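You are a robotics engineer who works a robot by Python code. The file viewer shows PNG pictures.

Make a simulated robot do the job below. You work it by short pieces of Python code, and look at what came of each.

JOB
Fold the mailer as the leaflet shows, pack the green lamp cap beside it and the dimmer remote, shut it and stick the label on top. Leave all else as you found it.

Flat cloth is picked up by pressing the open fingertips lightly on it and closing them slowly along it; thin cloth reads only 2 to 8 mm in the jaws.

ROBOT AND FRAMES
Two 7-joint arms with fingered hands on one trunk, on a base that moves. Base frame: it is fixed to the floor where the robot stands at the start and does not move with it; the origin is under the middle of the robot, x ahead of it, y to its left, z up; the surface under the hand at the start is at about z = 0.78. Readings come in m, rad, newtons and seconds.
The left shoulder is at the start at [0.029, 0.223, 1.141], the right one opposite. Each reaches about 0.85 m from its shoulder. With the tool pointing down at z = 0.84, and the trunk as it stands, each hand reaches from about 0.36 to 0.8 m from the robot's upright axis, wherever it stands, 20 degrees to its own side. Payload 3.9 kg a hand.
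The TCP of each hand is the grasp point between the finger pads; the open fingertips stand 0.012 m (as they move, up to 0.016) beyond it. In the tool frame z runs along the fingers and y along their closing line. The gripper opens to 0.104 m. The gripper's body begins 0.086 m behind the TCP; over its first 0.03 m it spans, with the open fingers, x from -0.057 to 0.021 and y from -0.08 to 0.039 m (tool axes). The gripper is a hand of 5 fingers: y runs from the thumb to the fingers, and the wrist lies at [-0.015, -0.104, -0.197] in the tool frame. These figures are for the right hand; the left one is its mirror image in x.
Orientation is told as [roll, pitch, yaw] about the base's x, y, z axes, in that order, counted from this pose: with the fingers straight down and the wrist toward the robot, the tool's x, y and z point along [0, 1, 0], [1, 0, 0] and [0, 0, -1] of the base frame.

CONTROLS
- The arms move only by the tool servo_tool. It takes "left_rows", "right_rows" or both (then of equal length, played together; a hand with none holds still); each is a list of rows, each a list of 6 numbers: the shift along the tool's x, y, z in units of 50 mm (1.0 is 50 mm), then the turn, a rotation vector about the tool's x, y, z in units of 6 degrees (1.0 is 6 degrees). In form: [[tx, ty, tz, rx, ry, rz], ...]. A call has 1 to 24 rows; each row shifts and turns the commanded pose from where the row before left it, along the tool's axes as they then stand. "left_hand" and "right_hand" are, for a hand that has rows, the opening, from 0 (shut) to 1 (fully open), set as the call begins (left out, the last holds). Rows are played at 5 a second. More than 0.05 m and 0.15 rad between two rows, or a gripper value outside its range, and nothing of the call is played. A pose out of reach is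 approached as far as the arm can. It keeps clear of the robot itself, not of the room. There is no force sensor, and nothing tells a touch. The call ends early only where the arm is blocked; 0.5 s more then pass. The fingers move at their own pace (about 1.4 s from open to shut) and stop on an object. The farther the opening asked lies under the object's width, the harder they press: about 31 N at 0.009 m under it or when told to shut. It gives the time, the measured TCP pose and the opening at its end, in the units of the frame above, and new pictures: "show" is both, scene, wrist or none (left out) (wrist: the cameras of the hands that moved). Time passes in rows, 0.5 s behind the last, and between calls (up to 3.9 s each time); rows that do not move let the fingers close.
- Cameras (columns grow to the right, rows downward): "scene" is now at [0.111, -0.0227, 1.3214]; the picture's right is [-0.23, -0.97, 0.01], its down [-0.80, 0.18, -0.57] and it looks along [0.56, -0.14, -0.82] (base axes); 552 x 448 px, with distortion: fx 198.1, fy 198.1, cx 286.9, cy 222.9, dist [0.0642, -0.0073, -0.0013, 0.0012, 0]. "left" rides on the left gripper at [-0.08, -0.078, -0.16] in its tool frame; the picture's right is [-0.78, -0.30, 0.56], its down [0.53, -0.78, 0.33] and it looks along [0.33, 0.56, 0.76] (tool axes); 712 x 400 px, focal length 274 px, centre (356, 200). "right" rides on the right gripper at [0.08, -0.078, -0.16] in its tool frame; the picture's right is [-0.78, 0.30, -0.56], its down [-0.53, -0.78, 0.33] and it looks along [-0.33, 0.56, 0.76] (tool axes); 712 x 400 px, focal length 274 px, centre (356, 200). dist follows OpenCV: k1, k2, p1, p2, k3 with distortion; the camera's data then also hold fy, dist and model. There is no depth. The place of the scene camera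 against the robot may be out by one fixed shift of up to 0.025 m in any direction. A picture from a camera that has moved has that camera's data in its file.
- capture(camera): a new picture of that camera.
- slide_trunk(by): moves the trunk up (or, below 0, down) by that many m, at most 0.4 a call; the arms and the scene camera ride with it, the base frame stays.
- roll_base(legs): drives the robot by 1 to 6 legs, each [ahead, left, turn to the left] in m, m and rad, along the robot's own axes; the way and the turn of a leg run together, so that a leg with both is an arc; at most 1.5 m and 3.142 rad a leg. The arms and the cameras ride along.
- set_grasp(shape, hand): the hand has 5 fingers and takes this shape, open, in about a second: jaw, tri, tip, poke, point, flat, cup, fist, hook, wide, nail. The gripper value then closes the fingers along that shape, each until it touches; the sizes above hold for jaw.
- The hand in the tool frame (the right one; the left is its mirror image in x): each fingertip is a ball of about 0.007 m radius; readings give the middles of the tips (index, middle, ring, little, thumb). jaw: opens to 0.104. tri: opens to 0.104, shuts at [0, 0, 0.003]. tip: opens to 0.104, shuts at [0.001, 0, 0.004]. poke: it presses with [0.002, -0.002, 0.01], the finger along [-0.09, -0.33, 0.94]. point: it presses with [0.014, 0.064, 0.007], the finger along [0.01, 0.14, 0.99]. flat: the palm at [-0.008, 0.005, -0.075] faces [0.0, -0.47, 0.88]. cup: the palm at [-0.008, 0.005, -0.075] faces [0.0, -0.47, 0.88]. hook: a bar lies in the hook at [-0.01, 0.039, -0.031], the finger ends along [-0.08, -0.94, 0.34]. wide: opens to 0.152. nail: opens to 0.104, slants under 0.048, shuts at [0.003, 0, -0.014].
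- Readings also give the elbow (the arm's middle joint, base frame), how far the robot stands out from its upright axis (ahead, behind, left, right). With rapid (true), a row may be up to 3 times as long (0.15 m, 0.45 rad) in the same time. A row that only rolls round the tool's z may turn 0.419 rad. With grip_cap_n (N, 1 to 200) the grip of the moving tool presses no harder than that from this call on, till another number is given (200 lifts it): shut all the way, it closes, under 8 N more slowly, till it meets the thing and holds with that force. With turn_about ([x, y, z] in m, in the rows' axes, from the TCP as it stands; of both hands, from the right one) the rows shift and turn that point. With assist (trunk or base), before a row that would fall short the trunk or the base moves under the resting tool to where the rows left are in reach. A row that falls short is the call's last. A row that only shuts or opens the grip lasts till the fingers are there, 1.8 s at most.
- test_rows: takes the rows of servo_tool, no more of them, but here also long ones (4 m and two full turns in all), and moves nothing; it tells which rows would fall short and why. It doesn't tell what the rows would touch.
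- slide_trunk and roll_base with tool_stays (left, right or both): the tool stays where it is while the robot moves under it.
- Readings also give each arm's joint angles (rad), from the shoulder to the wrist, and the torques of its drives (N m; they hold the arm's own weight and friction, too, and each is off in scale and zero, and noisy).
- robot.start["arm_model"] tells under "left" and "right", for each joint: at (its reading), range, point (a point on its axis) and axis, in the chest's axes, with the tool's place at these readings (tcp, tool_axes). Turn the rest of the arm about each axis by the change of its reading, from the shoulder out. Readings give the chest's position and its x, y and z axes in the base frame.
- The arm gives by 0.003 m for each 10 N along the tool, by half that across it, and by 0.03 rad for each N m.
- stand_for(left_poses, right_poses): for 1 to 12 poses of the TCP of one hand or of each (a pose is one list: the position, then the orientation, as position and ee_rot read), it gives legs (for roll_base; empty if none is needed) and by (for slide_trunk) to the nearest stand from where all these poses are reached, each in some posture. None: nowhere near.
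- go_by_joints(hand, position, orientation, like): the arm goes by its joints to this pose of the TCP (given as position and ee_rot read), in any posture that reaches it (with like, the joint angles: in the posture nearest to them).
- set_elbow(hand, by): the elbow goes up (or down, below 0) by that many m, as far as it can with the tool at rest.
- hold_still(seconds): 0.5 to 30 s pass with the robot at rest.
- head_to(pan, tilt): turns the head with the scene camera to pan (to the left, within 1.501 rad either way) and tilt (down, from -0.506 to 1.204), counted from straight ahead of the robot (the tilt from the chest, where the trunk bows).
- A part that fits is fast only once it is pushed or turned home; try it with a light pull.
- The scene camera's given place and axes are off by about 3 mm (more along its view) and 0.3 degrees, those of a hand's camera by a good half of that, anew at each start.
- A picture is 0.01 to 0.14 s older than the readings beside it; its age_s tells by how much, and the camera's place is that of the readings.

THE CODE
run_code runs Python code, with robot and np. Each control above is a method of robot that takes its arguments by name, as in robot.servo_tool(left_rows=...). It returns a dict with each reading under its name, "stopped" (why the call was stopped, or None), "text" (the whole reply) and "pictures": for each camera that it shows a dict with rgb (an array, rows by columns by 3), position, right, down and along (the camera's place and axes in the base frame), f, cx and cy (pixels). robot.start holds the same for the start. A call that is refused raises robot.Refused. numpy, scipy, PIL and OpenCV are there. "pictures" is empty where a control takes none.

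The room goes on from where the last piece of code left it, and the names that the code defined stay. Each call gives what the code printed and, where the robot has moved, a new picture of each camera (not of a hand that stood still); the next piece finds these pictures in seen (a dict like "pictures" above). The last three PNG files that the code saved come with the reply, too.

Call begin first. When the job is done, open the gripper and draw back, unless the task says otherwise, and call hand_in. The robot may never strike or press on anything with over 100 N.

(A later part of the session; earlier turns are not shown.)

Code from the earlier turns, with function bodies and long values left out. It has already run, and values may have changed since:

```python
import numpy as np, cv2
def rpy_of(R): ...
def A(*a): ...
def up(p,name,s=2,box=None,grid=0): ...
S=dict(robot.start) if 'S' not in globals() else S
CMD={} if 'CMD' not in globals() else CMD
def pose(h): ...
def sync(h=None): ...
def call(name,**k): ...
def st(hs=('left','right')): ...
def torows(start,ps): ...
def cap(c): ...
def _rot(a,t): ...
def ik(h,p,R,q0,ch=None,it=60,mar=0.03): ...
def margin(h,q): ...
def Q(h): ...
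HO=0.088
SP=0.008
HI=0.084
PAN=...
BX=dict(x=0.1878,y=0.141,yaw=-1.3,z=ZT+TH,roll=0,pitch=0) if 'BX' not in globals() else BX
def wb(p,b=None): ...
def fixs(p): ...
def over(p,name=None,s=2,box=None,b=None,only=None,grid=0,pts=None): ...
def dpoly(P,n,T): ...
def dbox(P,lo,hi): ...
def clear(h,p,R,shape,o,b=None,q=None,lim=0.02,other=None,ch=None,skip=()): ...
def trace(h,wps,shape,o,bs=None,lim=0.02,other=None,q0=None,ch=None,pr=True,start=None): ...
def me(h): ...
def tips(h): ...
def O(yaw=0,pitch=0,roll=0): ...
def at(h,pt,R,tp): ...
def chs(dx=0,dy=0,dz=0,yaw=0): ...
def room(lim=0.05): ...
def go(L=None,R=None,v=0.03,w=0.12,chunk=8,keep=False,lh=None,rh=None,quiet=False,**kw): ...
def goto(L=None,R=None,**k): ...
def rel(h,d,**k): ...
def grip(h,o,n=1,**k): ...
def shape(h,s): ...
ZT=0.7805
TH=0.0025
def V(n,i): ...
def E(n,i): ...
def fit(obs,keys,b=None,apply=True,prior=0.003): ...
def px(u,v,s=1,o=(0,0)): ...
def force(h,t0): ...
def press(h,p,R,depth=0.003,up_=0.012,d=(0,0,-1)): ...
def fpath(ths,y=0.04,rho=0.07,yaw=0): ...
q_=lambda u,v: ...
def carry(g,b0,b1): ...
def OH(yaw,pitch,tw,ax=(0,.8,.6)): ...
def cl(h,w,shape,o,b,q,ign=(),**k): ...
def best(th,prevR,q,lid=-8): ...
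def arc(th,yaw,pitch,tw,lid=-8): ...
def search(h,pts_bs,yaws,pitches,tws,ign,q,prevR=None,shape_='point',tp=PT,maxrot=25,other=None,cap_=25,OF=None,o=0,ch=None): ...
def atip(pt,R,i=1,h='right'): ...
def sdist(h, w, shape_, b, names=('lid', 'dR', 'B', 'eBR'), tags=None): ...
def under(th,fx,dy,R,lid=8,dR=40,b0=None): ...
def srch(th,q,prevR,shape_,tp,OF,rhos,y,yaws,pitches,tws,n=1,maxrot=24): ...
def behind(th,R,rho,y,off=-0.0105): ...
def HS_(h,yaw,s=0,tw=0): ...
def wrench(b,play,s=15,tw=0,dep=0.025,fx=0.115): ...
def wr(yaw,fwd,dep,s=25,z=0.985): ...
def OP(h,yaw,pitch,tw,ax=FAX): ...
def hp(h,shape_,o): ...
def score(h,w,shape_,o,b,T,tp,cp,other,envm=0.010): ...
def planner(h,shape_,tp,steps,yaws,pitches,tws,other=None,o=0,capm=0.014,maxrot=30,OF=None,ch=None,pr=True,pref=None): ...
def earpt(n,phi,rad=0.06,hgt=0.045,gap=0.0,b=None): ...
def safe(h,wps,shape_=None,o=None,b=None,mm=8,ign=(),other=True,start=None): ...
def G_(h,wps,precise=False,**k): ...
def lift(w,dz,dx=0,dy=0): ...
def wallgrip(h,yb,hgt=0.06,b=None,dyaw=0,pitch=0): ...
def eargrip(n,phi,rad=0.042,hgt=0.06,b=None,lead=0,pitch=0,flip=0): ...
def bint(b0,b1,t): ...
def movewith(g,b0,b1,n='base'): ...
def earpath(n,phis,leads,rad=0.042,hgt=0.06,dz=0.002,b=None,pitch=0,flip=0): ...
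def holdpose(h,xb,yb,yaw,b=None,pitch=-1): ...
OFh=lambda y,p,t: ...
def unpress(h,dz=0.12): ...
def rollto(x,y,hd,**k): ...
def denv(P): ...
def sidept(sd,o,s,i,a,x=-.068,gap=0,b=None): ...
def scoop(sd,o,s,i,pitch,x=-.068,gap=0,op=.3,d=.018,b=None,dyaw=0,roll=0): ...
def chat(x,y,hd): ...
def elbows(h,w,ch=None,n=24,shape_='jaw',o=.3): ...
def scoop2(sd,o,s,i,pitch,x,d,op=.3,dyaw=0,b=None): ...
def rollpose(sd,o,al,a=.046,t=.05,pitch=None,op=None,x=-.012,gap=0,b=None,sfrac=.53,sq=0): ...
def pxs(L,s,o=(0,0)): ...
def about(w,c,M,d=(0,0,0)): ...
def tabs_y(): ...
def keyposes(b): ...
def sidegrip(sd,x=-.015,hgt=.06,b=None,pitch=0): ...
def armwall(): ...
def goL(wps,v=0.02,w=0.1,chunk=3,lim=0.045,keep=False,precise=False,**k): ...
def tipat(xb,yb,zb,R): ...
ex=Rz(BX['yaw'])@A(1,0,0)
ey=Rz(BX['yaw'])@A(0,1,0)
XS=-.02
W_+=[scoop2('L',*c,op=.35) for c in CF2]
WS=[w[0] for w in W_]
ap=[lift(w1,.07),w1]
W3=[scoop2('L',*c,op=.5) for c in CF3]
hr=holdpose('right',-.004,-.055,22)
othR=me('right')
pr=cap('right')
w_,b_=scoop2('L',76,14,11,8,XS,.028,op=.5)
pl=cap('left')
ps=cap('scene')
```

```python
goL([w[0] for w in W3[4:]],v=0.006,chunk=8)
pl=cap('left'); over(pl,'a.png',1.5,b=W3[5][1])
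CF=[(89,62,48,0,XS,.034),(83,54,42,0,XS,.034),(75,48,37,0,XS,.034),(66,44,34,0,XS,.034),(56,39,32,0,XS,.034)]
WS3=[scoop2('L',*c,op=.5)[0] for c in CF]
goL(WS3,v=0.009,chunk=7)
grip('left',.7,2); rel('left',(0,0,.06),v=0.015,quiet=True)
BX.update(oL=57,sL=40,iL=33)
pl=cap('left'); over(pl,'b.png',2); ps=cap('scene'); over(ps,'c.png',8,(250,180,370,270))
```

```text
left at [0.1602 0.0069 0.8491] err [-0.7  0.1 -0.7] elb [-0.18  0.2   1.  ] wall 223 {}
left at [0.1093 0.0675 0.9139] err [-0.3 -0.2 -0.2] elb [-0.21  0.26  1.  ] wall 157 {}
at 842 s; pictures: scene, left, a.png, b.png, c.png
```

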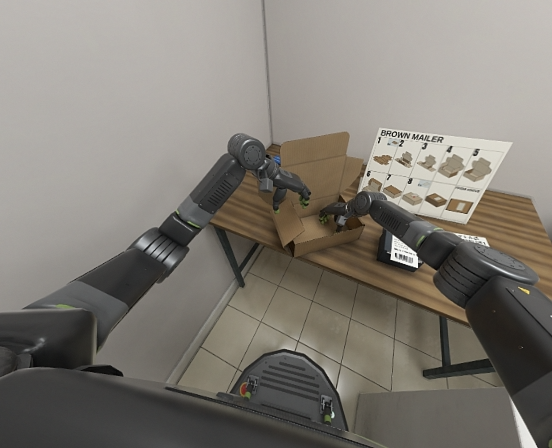

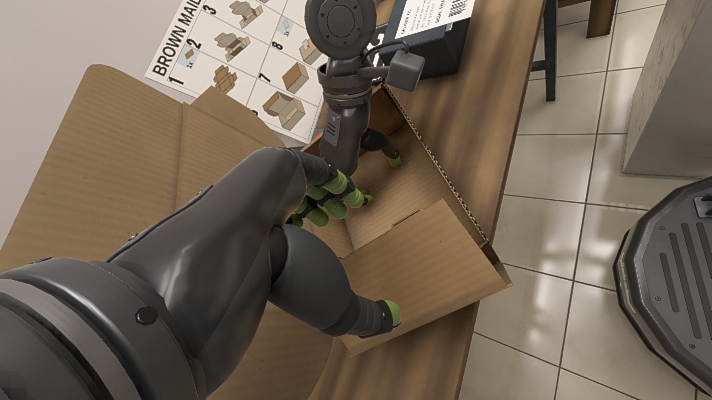

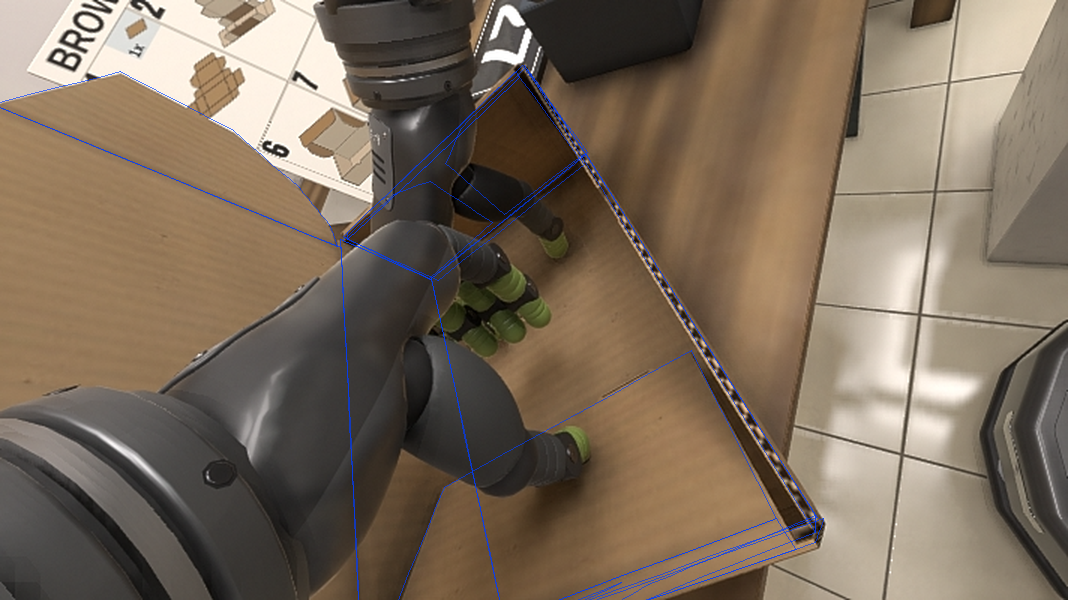

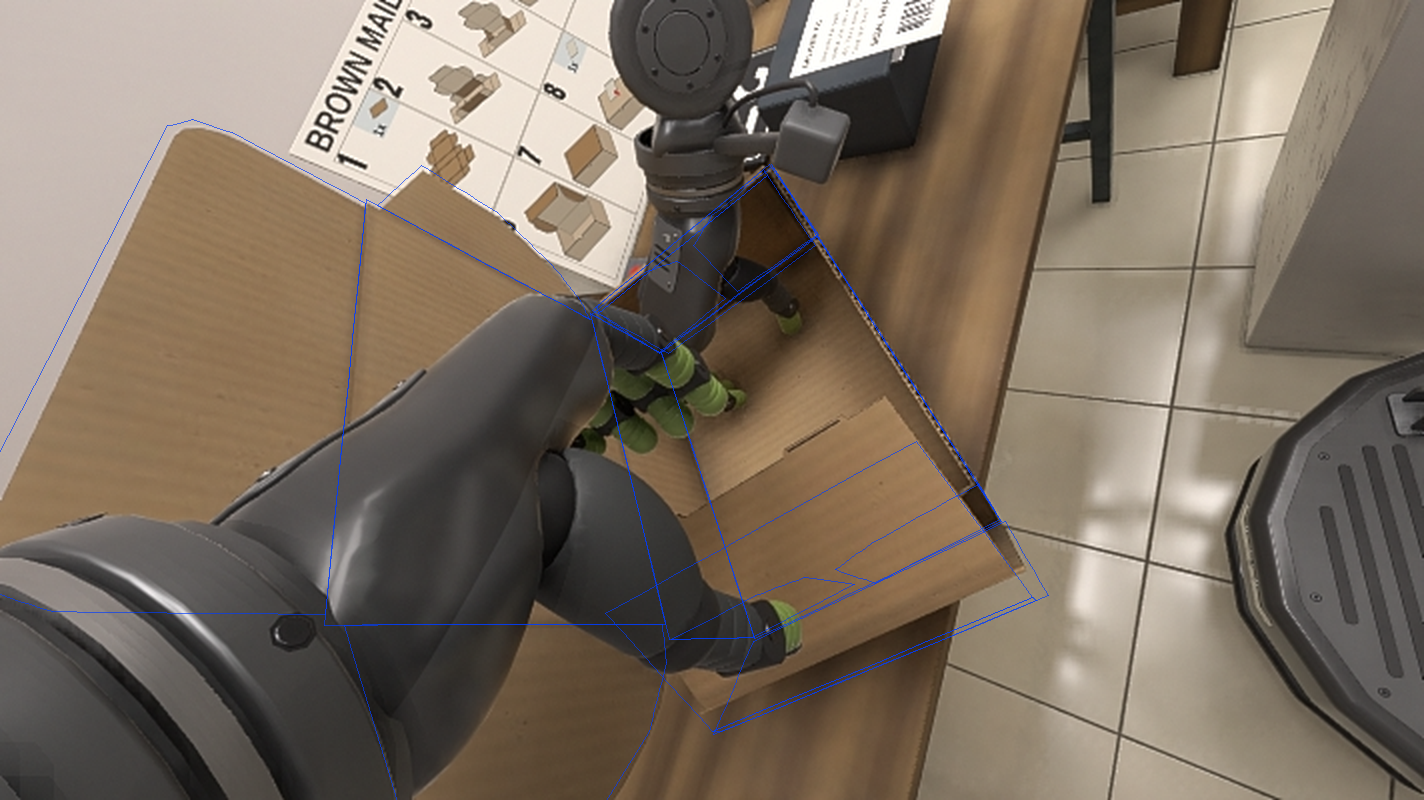

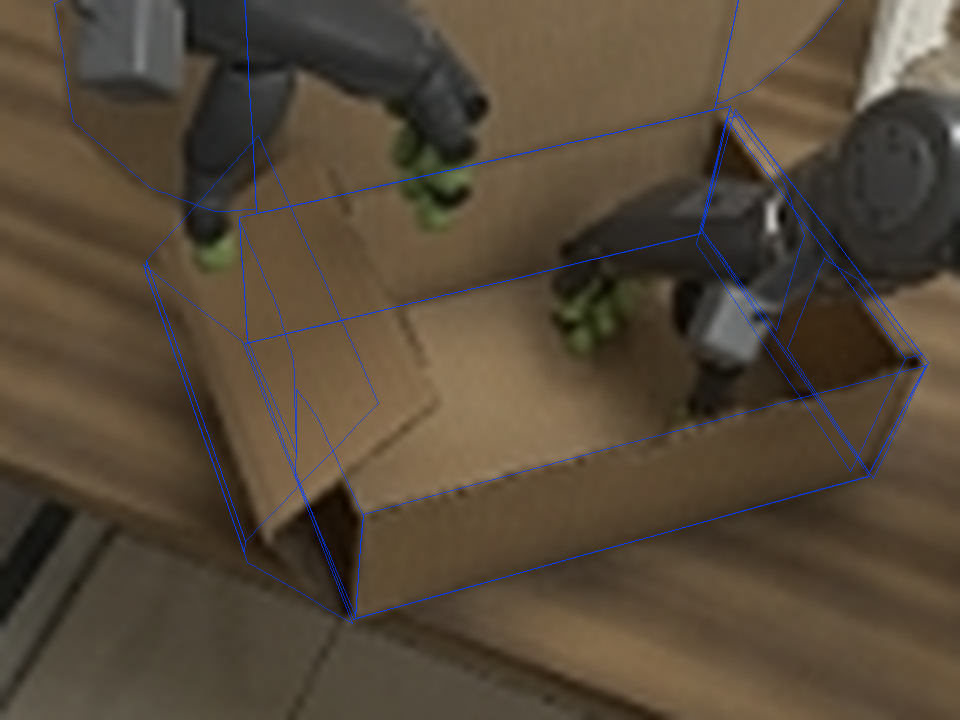

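```python
BX.update(oL=66,sL=45,iL=40)
fit([(pl,V('iL',1),px(886,396,2)),(pl,V('oL',1),px(1025,566,2)),(pl,V('oL',2),px(701,712,2)),(ps,V('iL',1),px(440,402,8,(250,180)))],['oL','iL'])
o0=BX['oL']; a0=BX['sL']+BX['iL']; kw=dict(a=.049,x=-.012)
RS=[rollpose('L',o0,a0,pitch=34,op=.64,gap=.014,**kw),rollpose('L',o0,a0,pitch=34,op=.64,**kw),rollpose('L',79,92,pitch=34,op=.64,**kw),rollpose('L',88,99,pitch=34,op=.64,**kw)]
RS+=[rollpose('L',90,al,t=t_,**kw) for al,t_ in ((112,.048),(124,.047),(135,.047),(145,.046),(153,.045),(160,.044),(165,.043))]
q=ik('left',*lift(RS[0][0],.06),Q('left'))[0]
for w_,op,b,pt_ in RS:
    q,e=ik('left',*w_,q); print(w_[0].round(3),'op %.2f pitch %.0f m %.2f'%(op,pt_,margin('left',q)),{k:v for k,v in clear('left',*w_,'jaw',op,b,q,0.025,othR).items() if k[0]!='e'})
```

```text
fit {'oL': 65.8, 'iL': 29.6} res px [1.6 1.3 0.5 0.8]
[0.079 0.116 0.9  ] op 0.64 pitch 34 m 0.88 {'iL:fing': 14}
[0.085 0.109 0.889] op 0.64 pitch 34 m 0.86 {'sL:thumb': 25, 'iL:fing': 0}
[0.109 0.081 0.873] op 0.64 pitch 34 m 0.78 {'oL:thumb': 11, 'sL:thumb': 15, 'iL:fing': 0, 'iL:thumb': 23}
[0.12  0.068 0.859] op 0.64 pitch 34 m 0.73 {'oL:thumb': 4, 'sL:thumb': 17, 'iL:fing': 0}
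[0.123 0.064 0.852] op 0.56 pitch 27 m 0.75 {'oL:thumb': 0, 'sL:thumb': 14, 'iL:fing': 0, 'iL:thumb': 23}
[0.123 0.065 0.846] op 0.50 pitch 21 m 0.76 {'oL:thumb': 0, 'sL:thumb': 12, 'iL:fing': 0, 'iL:thumb': 21}
[0.121 0.066 0.841] op 0.44 pitch 14 m 0.75 {'oL:thumb': 0, 'sL:thumb': 9, 'iL:fing': 0, 'iL:thumb': 19}
[0.12  0.068 0.837] op 0.37 pitch 9 m 0.75 {'oL:thumb': 0, 'sL:thumb': 8, 'iL:fing': 0, 'iL:thumb': 17}
[0.119 0.069 0.834] op 0.32 pitch 5 m 0.74 {'oL:thumb': 0, 'sL:thumb': 7, 'iL:fing': 0, 'iL:thumb': 16}
[0.117 0.071 0.832] op 0.27 pitch 2 m 0.73 {'oL:thumb': 0, 'sL:thumb': 6, 'iL:fing': 0, 'iL:thumb': 16}
[0.116 0.073 0.83 ] op 0.23 pitch -0 m 0.73 {'oL:fing': 23, 'oL:thumb': 0, 'sL:thumb': 6, 'iL:fing': 0, 'iL:thumb': 15}
at 842 s; pictures: none, as the robot has not moved
```

```python
ap=[lift(RS[0][0],.06),RS[0][0]]; safe('left',ap,'jaw',.64,mm=5)
goL(ap,lh=.64,chunk=4,precise=True)
goL([w[0] for w in RS[1:4]],v=0.007,chunk=8,precise=True)
for k,(w_,op,b,pt_) in enumerate(RS[4:]): go(L=[w_],lh=op,v=0.008,keep=(k not in (0,3)),quiet=True,**({'grip_cap_n':200} if k==0 else {}))
print(S['left_width'],wb(tips('left'))[[0,1,2,4],1:].ravel(),(pose('left')[0]-w_[0])*1000)
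pl=cap('left'); over(pl,'a.png',2,b=b); pr=cap('right'); up(pr,'b.png',3,(0,0,356,160))
```

```text
left at [0.0793 0.1174 0.8956] err [ 0.1  1.2 -4.6] [-0.3 -0.4 -0.1] w 0.0667 elb [-0.34  0.27  0.94] 
left at [0.0782 0.1158 0.9025] err [-1.  -0.4  2.3] elb [-0.33  0.28  0.94] wall 144 {}
left at [0.1198 0.0684 0.8613] err [-0.4  0.9  2. ] elb [-0.3   0.23  0.93] wall 184 {}
0.0241 [0.1049 0.0426 0.1029 0.0435 0.1005 0.0466 0.1395 0.0444] [-1.7737 -0.8734 -0.0284]
at 855 s; pictures: scene, left, a.png, b.png
```

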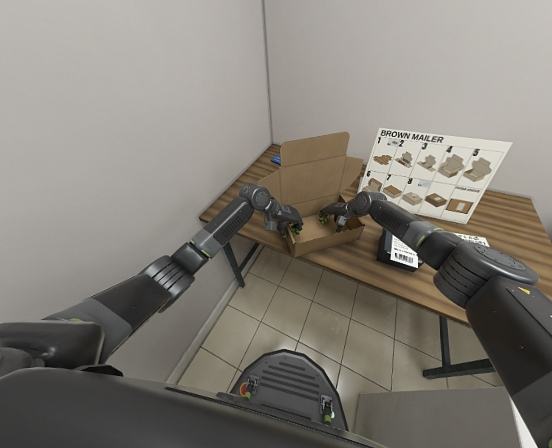

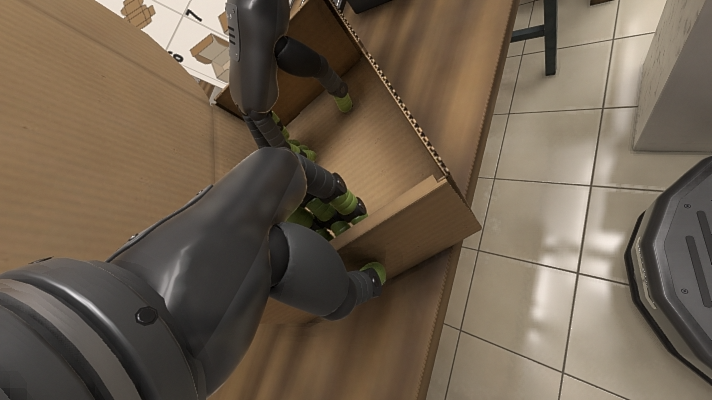

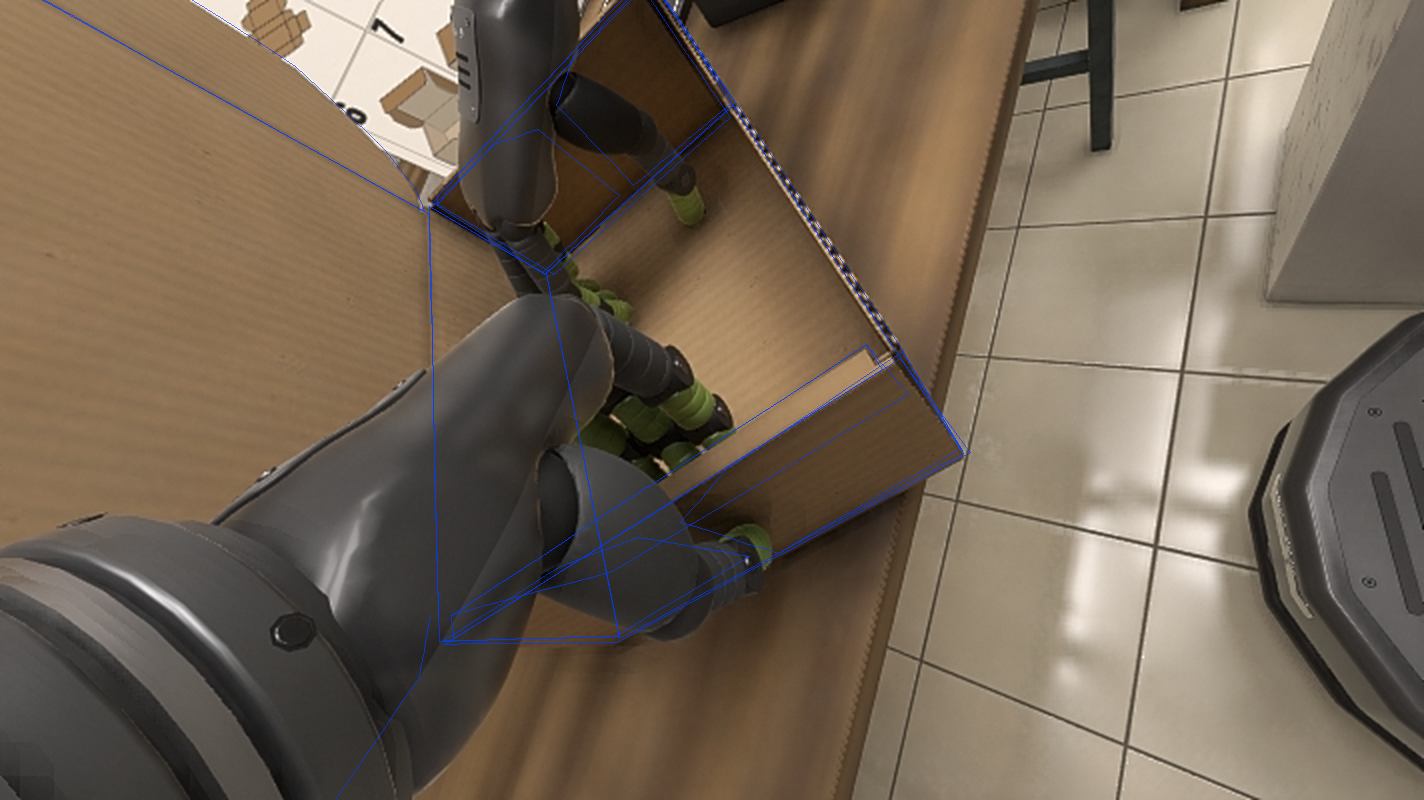

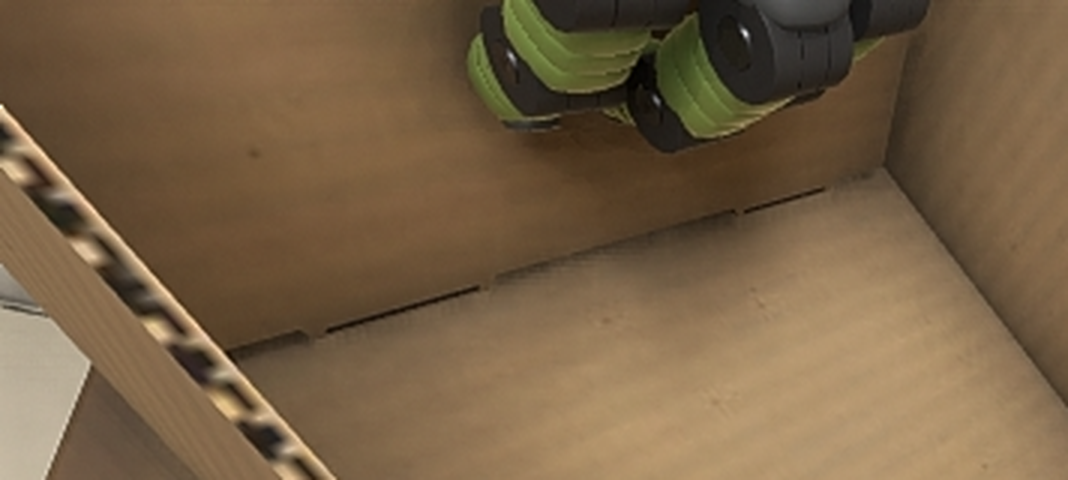

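```python
def tl(): return wb(tips('left'))[[0,1,2,4],1:].ravel()
sync('left'); T=(tips('left')[4]+tips('left')[0])/2+ey*.003
w_=about(CMD['left'],T,_rot(ex,np.radians(-3)),ey*.003+A(0,0,.001)); go(L=[w_,w_],lh=0,keep=True,quiet=True); print(S['left_width'],tl())
for k in range(6):
    w_=about(CMD['left'],T,_rot(ex,np.radians(-3)),ey*.0005)
    go(L=[w_],keep=True,quiet=True); print(k,S['left_width'],tl(),(pose('left')[0]-w_[0])*1000)
    if S['left_width']<.0108: break
pr=cap('right'); up(pr,'b.png',4,(30,0,310,110))
```

```text
0.0172 [0.1092 0.0449 0.1076 0.0455 0.1093 0.0498 0.1393 0.046 ]
0 0.0168 [0.1097 0.0456 0.1097 0.0469 0.1099 0.0505 0.1397 0.045 ] [-0.5749 -0.4987  0.2196]
1 0.0168 [0.11   0.0444 0.1101 0.0458 0.1104 0.0494 0.1391 0.044 ] [-0.9996 -1.2631 -1.6478]
2 0.0158 [0.1129 0.0481 0.1127 0.0479 0.113  0.0524 0.1391 0.0443] [-0.626   0.2745 -0.4767]
3 0.0153 [0.1155 0.0477 0.1145 0.0491 0.1145 0.0525 0.1386 0.0446] [-0.1554 -0.2843  0.3328]
4 0.0145 [0.117  0.0469 0.1159 0.048  0.1164 0.0505 0.1373 0.0429] [-0.3892 -0.938  -1.6196]
5 0.0119 [0.1203 0.0474 0.1192 0.0486 0.1194 0.0517 0.137  0.0427] [ 0.7714  0.2151 -0.4344]
at 860 s; pictures: scene, left, b.png
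```

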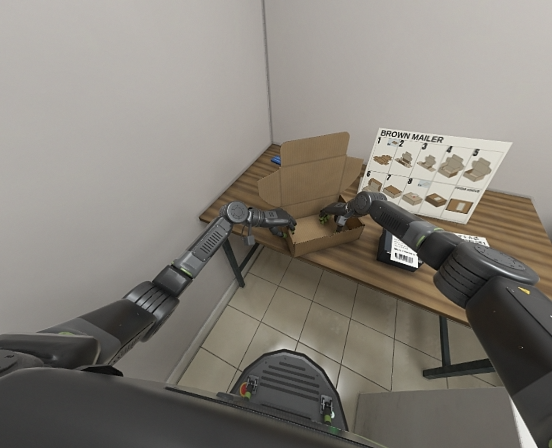

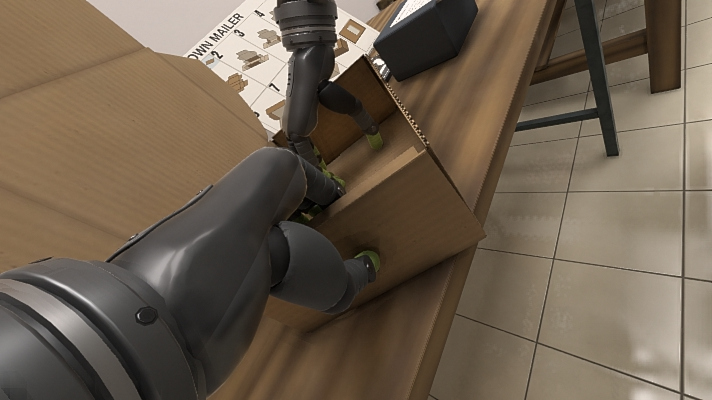

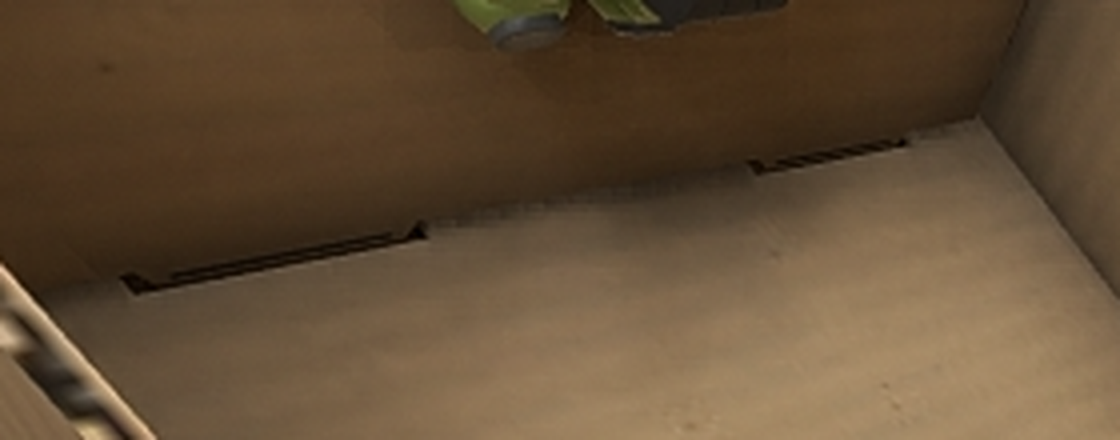

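```python
T=(tips('left')[4]+tips('left')[0])/2
for k in range(4):
    w_=about(CMD['left'],T,_rot(ex,np.radians(7)),A(0,0,-.0012))
    go(L=[w_],keep=True,quiet=True,w=0.06); print(k,S['left_width'],tl(),(pose('left')[0]-w_[0])*1000,np.degrees(S['left_ee_rot']).round(1))
pr=cap('right'); up(pr,'a.png',4,(30,0,310,110))
w_=about(CMD['left'],T,_rot(ex,np.radians(-3)),A(0,0,.003)); go(L=[w_],keep=True,quiet=True,w=0.05)
grip('left',.16,2); grip('left',.3,2); print(S['left_width'])
pr=cap('right'); up(pr,'b.png',4,(30,0,310,110))
```

```text
0 0.0094 [0.1194 0.0454 0.119  0.0471 0.1187 0.0509 0.1378 0.0432] [0.7749 0.3484 0.296 ] [  0.  -13.6 -50.4]
1 0.0093 [0.1202 0.0441 0.1191 0.0441 0.1194 0.049  0.1378 0.0437] [0.9686 0.1746 0.5552] [ -0.1  -6.8 -50. ]
2 0.0091 [0.12   0.0428 0.1189 0.0427 0.1186 0.0476 0.1379 0.0434] [ 1.4541 -0.1082  1.4258] [  0.    0.3 -50. ]
left at [0.1129 0.0777 0.8285] err [3.3 0.5 2.6] [-0.1 -0.7 -0.2] w 0.0081 elb [-0.21  0.24  0.99] 
3 0.0081 [0.1205 0.0416 0.1186 0.0424 0.1171 0.0472 0.1374 0.0445] [3.3316 0.4998 2.5905] [  0.1   6.8 -50. ]
0.0312
at 867 s; pictures: scene, left, a.png, b.png
```

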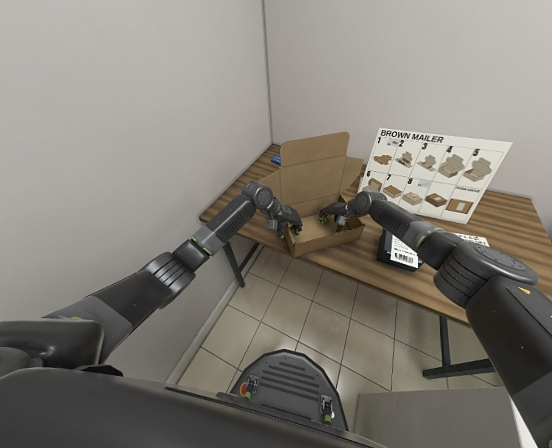

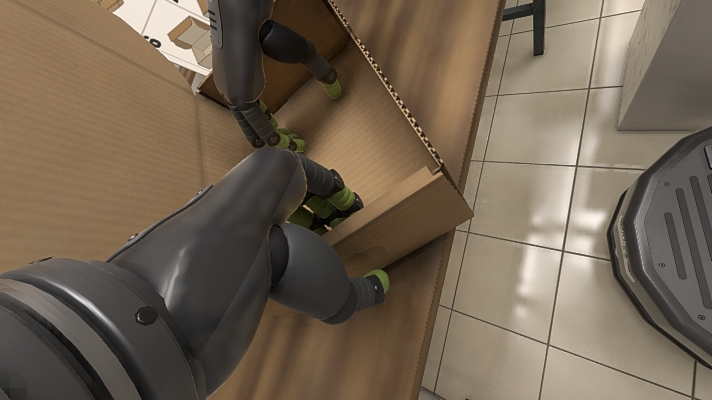

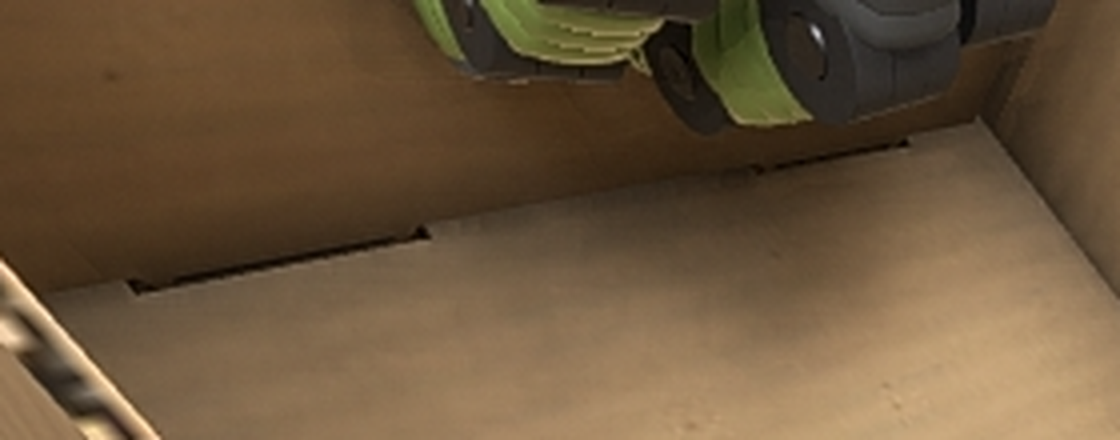

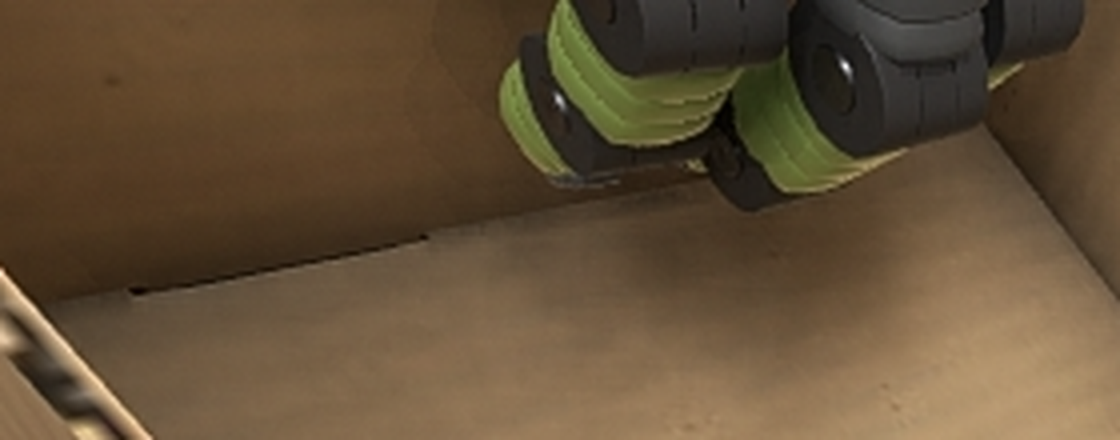

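```python
BX.update(oL=90,sL=90,iL=90,eFL=90,eBL=90)
rel('left',(0,0,.085),v=0.02,quiet=True)
unpress('right',.125)
pl=cap('left'); pr=cap('right'); over(pl,'a.png',2); over(pr,'b.png',2)
wp=(A(0.07,-.22,.99),O(45,5)); safe('right',[lift(pose('right'),.04,-.05,-.05),wp]); go(R=[lift(pose('right'),.04,-.05,-.05),wp],chunk=6)
gl=wallgrip('left',.04,dyaw=-10); b0=dict(BX); b1=dict(BX,x=.205,y=.185,yaw=0); BS=[bint(b0,b1,t) for t in np.linspace(0,1,7)]
WL=[lift(movewith(gl,b0,b),.006) for b in BS]
q=trace('left',[lift(gl,.075),gl],'jaw',.35); trace('left',WL,'jaw',0,BS,0.04,q0=q,start=gl)
```

```text
right at [ 0.0682 -0.2179  0.9904] err [-1.8  2.1  0.4] [-0.1 -0.2  0.2] w 0.0637 elb [-0.14 -0.59  1.19] 
0 [ 0.109 -0.04   0.918] e 0.000 m 0.17 [ 0.7 -0.1 -0.8  1.6 -0.2 -1.8  1. ] {}
1 [ 0.109 -0.04   0.843] e 0.000 m 0.22 [ 0.6 -0.1 -0.8  1.5 -0.2 -1.7  1.1] {'F:fing': 16, 'F:thumb': 17}
0 [ 0.109 -0.04   0.849] e 0.000 m 0.30 [ 0.6 -0.1 -0.8  1.5 -0.2 -1.7  1.1] {'F:fing': -2, 'F:thumb': -1, 'sL:fing': 35, 'iL:fing': 34}
1 [0.107 0.004 0.849] e 0.000 m 0.35 [ 0.6  0.  -0.8  1.6 -0.1 -1.6  1. ] {'F:fing': -2, 'F:thumb': -1, 'sL:fing': 35, 'iL:fing': 34}
2 [0.106 0.049 0.849] e 0.000 m 0.43 [ 0.6  0.2 -0.7  1.7  0.  -1.5  0.8] {'F:fing': -2, 'F:thumb': -1, 'sL:fing': 35, 'iL:fing': 34}
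3 [0.106 0.093 0.849] e 0.000 m 0.52 [ 0.6  0.3 -0.7  1.7  0.2 -1.4  0.7] {'F:fing': -2, 'F:thumb': -1, 'sL:fing': 35, 'iL:fing': 34}
4 [0.108 0.137 0.849] e 0.000 m 0.62 [ 0.6  0.4 -0.6  1.7  0.3 -1.3  0.5] {'F:fing': -2, 'F:thumb': -1, 'sL:fing': 35, 'iL:fing': 34}
5 [0.111 0.181 0.849] e 0.000 m 0.73 [ 0.6  0.5 -0.6  1.6  0.5 -1.2  0.3] {'F:fing': -2, 'F:thumb': -1, 'sL:fing': 35, 'iL:fing': 34}
6 [0.115 0.225 0.849] e 0.000 m 0.82 [ 0.6  0.6 -0.6  1.5  0.7 -1.1  0.1] {'F:fing': -2, 'F:thumb': -1, 'sL:fing': 35, 'iL:fing': 34}
at 875 s; pictures: scene, right, left, a.png, b.png
```

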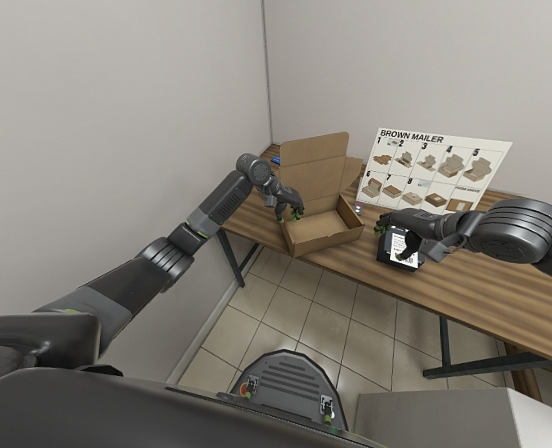

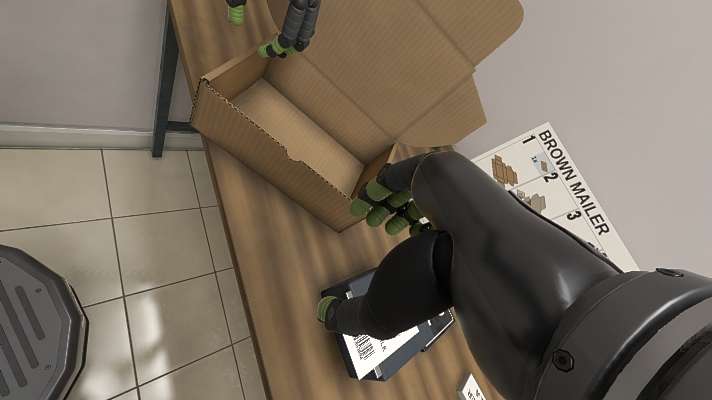

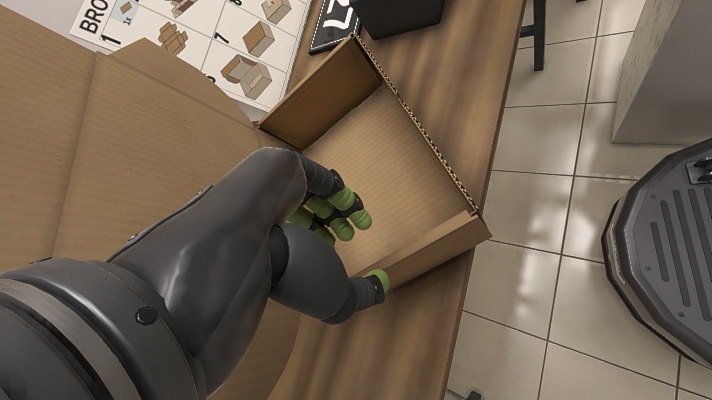

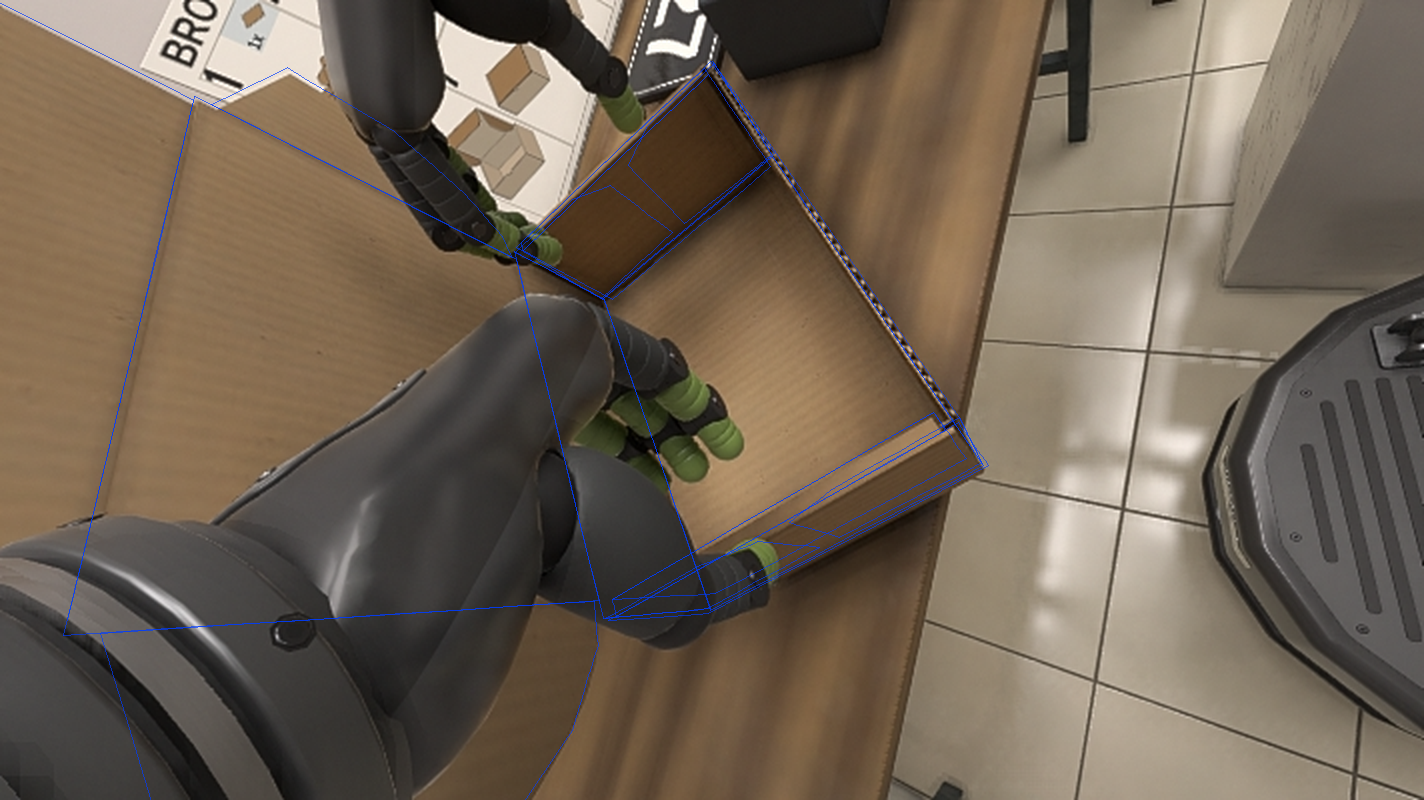

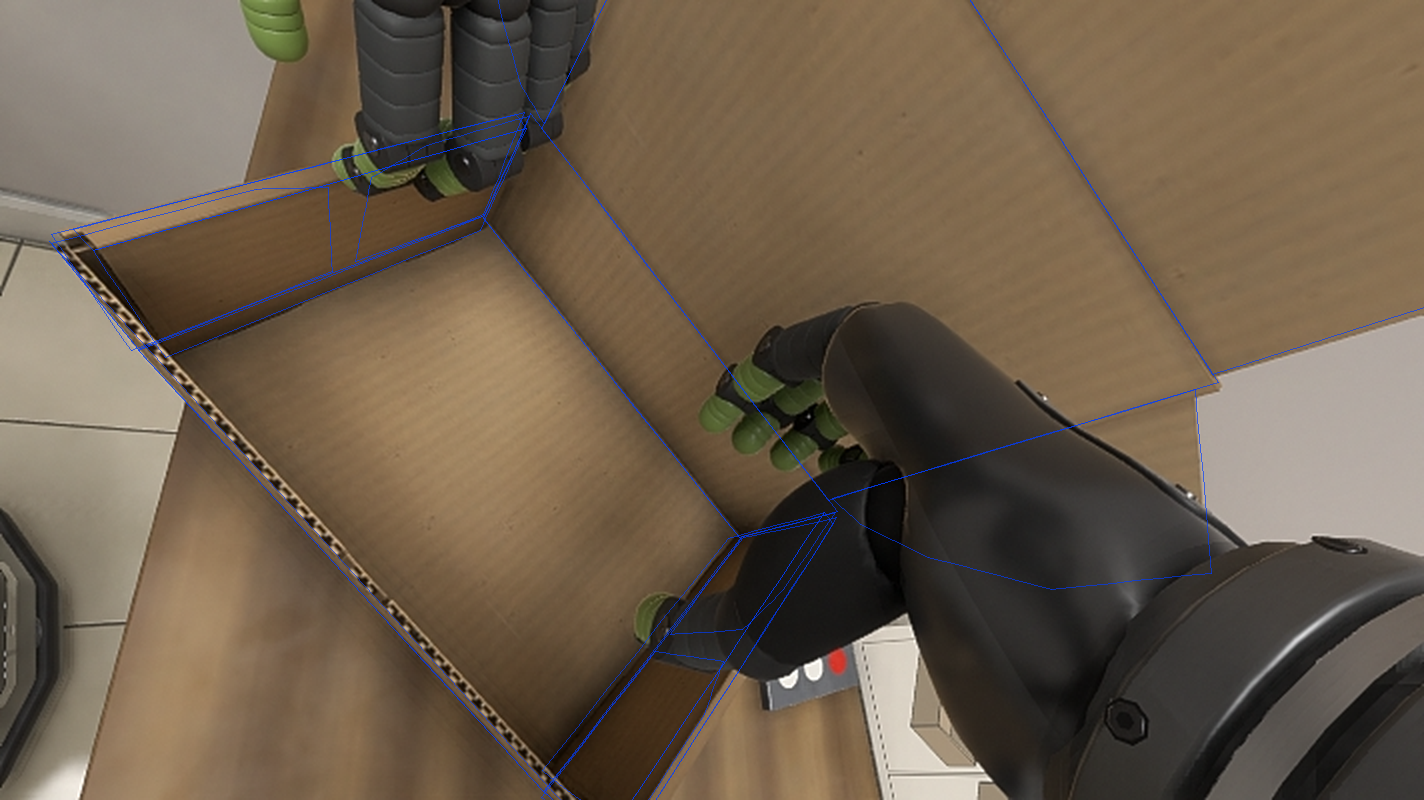

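```python
st()
print(BX)
import os
print(os.listdir('.'))
p=cap('scene')
over(p,'a.png',2)
```

```text
left p [0.1132 0.0759 0.9123] rpy [ -0.2   4.6 -50. ] w 0.0312 jaw q [ 0.8   0.32 -0.6   1.49  0.95 -1.47 -0.44] elb [-0.198  0.25   1.009]
right p [ 0.0682 -0.2179  0.9904] rpy [-0.2 -5.1 45.3] w 0.0637 jaw q [ 1.35  1.19 -1.45  2.2   1.09 -0.88  0.54] elb [-0.137 -0.587  1.19 ]
t 874.7 base [-0.3819, -0.1077, 0.191] chest [-0.4062, -0.1136, 1.22]
{'x': 0.2033, 'y': -0.0125, 'yaw': 40.1, 'z': 0.783, 'roll': 0, 'pitch': 0, 'F': 87.8, 'B': 87.0, 'lid': -0.8, 'oR': 90, 'dR': -2.6, 'tuck': 0, 'eFR': 90, 'eBR': 90, 'eFL': 90, 'sR': 90, 'iR': 90, 'eBL': 90, 'oL': 90, 'sL': 90, 'iL': 90}
['now.json', '.link', 'r.png', 't.png', 'lib3.py', '.new', 'a.png', 'lib4.py', '.mark', 'lib8.py', 'c.png', 's.png', '.shown', 'lib2b.py', 'lib6.py', 't2.png', 'lib.py', 'lib2.py', 'printed.txt', 'lib5.py', 'lib7.py', 'pics', 't1.png', 'b.png']
at 875 s; pictures: a.png
```

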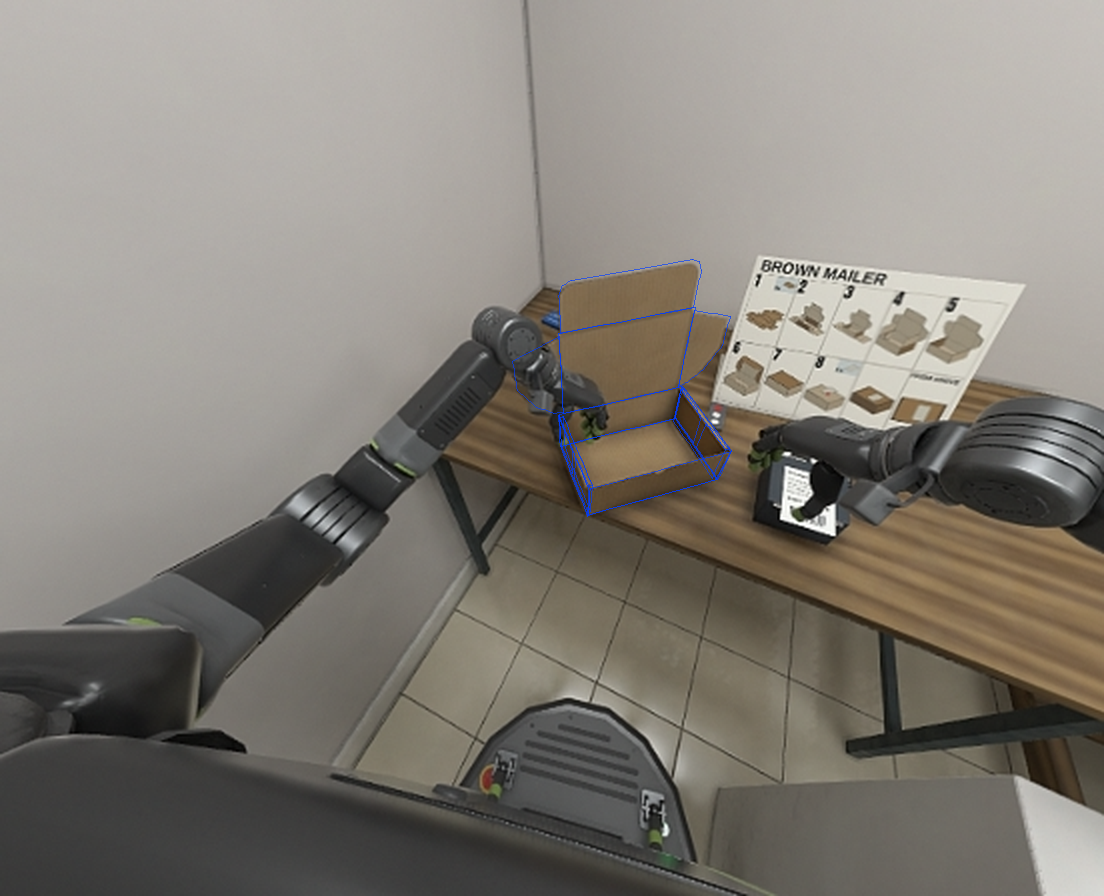

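```python
for k,v in PAN.items(): print(k,v[0],np.round(v[1],4) if v[1] is not None else None,v[2],np.round(v[3],3).tolist())
print(ZT,TH,HO,SP,HI)
for w in WL: print(w[0].round(3),np.degrees(rpy_of(w[1])).round(1))
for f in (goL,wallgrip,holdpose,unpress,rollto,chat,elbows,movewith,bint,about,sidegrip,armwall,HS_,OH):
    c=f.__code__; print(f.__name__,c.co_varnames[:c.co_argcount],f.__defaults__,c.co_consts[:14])
print(S.keys())
```

```text
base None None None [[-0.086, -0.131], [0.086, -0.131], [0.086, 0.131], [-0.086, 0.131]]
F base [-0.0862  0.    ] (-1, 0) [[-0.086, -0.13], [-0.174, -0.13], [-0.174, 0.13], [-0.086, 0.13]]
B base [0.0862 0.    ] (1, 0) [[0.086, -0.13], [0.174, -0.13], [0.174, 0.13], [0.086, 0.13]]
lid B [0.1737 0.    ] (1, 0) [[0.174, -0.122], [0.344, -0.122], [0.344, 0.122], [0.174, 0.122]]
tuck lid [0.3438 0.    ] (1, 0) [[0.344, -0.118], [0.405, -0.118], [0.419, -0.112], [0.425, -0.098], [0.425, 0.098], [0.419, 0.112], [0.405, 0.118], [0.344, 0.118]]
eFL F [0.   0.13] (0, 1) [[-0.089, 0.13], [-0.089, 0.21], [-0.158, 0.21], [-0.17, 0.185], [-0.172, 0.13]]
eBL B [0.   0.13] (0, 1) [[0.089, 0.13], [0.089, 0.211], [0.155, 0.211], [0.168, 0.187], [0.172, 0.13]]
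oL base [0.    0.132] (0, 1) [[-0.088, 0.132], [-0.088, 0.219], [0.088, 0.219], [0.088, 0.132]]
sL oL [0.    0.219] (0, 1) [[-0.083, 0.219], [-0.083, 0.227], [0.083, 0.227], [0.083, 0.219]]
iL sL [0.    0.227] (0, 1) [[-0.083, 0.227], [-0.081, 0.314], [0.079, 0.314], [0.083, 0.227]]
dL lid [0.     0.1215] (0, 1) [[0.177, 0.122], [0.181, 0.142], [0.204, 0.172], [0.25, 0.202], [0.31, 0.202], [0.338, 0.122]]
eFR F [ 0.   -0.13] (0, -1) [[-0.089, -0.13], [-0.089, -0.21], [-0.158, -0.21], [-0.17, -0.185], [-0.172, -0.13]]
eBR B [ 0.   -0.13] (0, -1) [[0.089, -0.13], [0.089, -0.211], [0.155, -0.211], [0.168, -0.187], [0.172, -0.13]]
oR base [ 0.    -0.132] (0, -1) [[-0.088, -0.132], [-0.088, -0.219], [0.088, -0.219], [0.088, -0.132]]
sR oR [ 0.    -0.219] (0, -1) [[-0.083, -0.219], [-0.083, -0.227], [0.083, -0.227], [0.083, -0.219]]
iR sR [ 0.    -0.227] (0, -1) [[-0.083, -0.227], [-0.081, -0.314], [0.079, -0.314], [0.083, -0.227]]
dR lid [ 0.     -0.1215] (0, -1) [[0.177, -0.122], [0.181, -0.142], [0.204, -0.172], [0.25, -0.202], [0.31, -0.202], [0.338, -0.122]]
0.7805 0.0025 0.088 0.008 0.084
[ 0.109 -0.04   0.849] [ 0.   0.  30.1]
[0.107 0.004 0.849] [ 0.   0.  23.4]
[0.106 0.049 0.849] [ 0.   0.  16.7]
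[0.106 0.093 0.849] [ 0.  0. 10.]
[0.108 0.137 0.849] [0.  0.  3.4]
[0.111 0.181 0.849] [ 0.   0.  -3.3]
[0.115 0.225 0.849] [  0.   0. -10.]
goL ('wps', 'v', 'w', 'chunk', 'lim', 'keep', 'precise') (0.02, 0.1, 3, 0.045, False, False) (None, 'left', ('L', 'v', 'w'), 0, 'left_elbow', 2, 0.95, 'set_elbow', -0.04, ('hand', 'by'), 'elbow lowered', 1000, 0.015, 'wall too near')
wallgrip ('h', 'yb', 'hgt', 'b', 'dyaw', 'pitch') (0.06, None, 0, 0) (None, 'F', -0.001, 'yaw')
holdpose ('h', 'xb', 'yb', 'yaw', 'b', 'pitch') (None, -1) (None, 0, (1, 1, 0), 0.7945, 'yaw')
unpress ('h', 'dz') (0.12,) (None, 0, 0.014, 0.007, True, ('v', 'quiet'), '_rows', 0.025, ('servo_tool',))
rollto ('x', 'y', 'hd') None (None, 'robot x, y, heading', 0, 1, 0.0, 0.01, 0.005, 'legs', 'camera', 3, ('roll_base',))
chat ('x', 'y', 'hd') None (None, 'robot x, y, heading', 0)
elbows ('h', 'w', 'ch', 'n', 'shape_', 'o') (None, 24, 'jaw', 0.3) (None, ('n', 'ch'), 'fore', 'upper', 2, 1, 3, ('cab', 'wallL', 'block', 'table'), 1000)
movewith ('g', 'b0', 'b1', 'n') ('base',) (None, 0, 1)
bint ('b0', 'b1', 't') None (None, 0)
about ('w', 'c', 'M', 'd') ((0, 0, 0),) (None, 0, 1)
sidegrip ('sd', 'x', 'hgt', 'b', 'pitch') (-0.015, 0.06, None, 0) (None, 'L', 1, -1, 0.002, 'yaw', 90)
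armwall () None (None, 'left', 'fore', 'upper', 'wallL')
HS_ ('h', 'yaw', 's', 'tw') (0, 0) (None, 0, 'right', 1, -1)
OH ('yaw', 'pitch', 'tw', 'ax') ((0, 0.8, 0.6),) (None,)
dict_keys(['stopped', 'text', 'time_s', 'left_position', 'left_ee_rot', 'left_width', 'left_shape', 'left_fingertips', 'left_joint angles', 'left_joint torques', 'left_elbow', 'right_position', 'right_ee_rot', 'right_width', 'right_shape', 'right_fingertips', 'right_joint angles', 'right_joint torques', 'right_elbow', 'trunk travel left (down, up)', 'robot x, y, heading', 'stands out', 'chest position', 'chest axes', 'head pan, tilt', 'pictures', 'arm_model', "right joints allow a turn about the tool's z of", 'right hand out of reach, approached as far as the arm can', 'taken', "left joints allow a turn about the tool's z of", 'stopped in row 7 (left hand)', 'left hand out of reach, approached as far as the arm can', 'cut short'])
at 875 s; pictures: none, as the robot has not moved
```

```python
p0,R0_=pose('left')
w1=(A(p0[0],p0[1],0.925),R0_)
W=[w1,lift(gl,.082)]
trace('left',W+[gl],'jaw',.35,other=me('right'))
safe('left',W,o=.35)
goL(W,lh=.35)
st('left')
p=cap('left'); over(p,'a.png',1.5)
```

```text
0 [0.113 0.076 0.925] e 0.000 m 0.51 [ 0.8  0.3 -0.6  1.5  1.  -1.5 -0.4] {}
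1 [ 0.109 -0.04   0.925] e 0.000 m 0.15 [ 0.7 -0.1 -0.8  1.6 -0.2 -1.9  1. ] {'other:cam': 9}
2 [ 0.109 -0.04   0.843] e 0.000 m 0.19 [ 0.6 -0.1 -0.8  1.5 -0.2 -1.7  1.1] {'other:cam': -12, 'F:fing': 16, 'F:thumb': 16}
left at [ 0.1068 -0.0379  0.9252] err [-2.2  1.7  0.3] elb [-0.17  0.14  1.  ] wall 283 {}
left p [ 0.1068 -0.0379  0.9252] rpy [ 0.   0.2 30. ] w 0.0362 jaw q [ 0.81 -0.03 -0.92  1.59  0.   -1.87  1.18] elb [-0.169  0.136  1.001]
t 881.0 base [-0.3819, -0.1077, 0.191] chest [-0.4072, -0.1138, 1.2208]
at 881 s; pictures: scene, left, a.png
```

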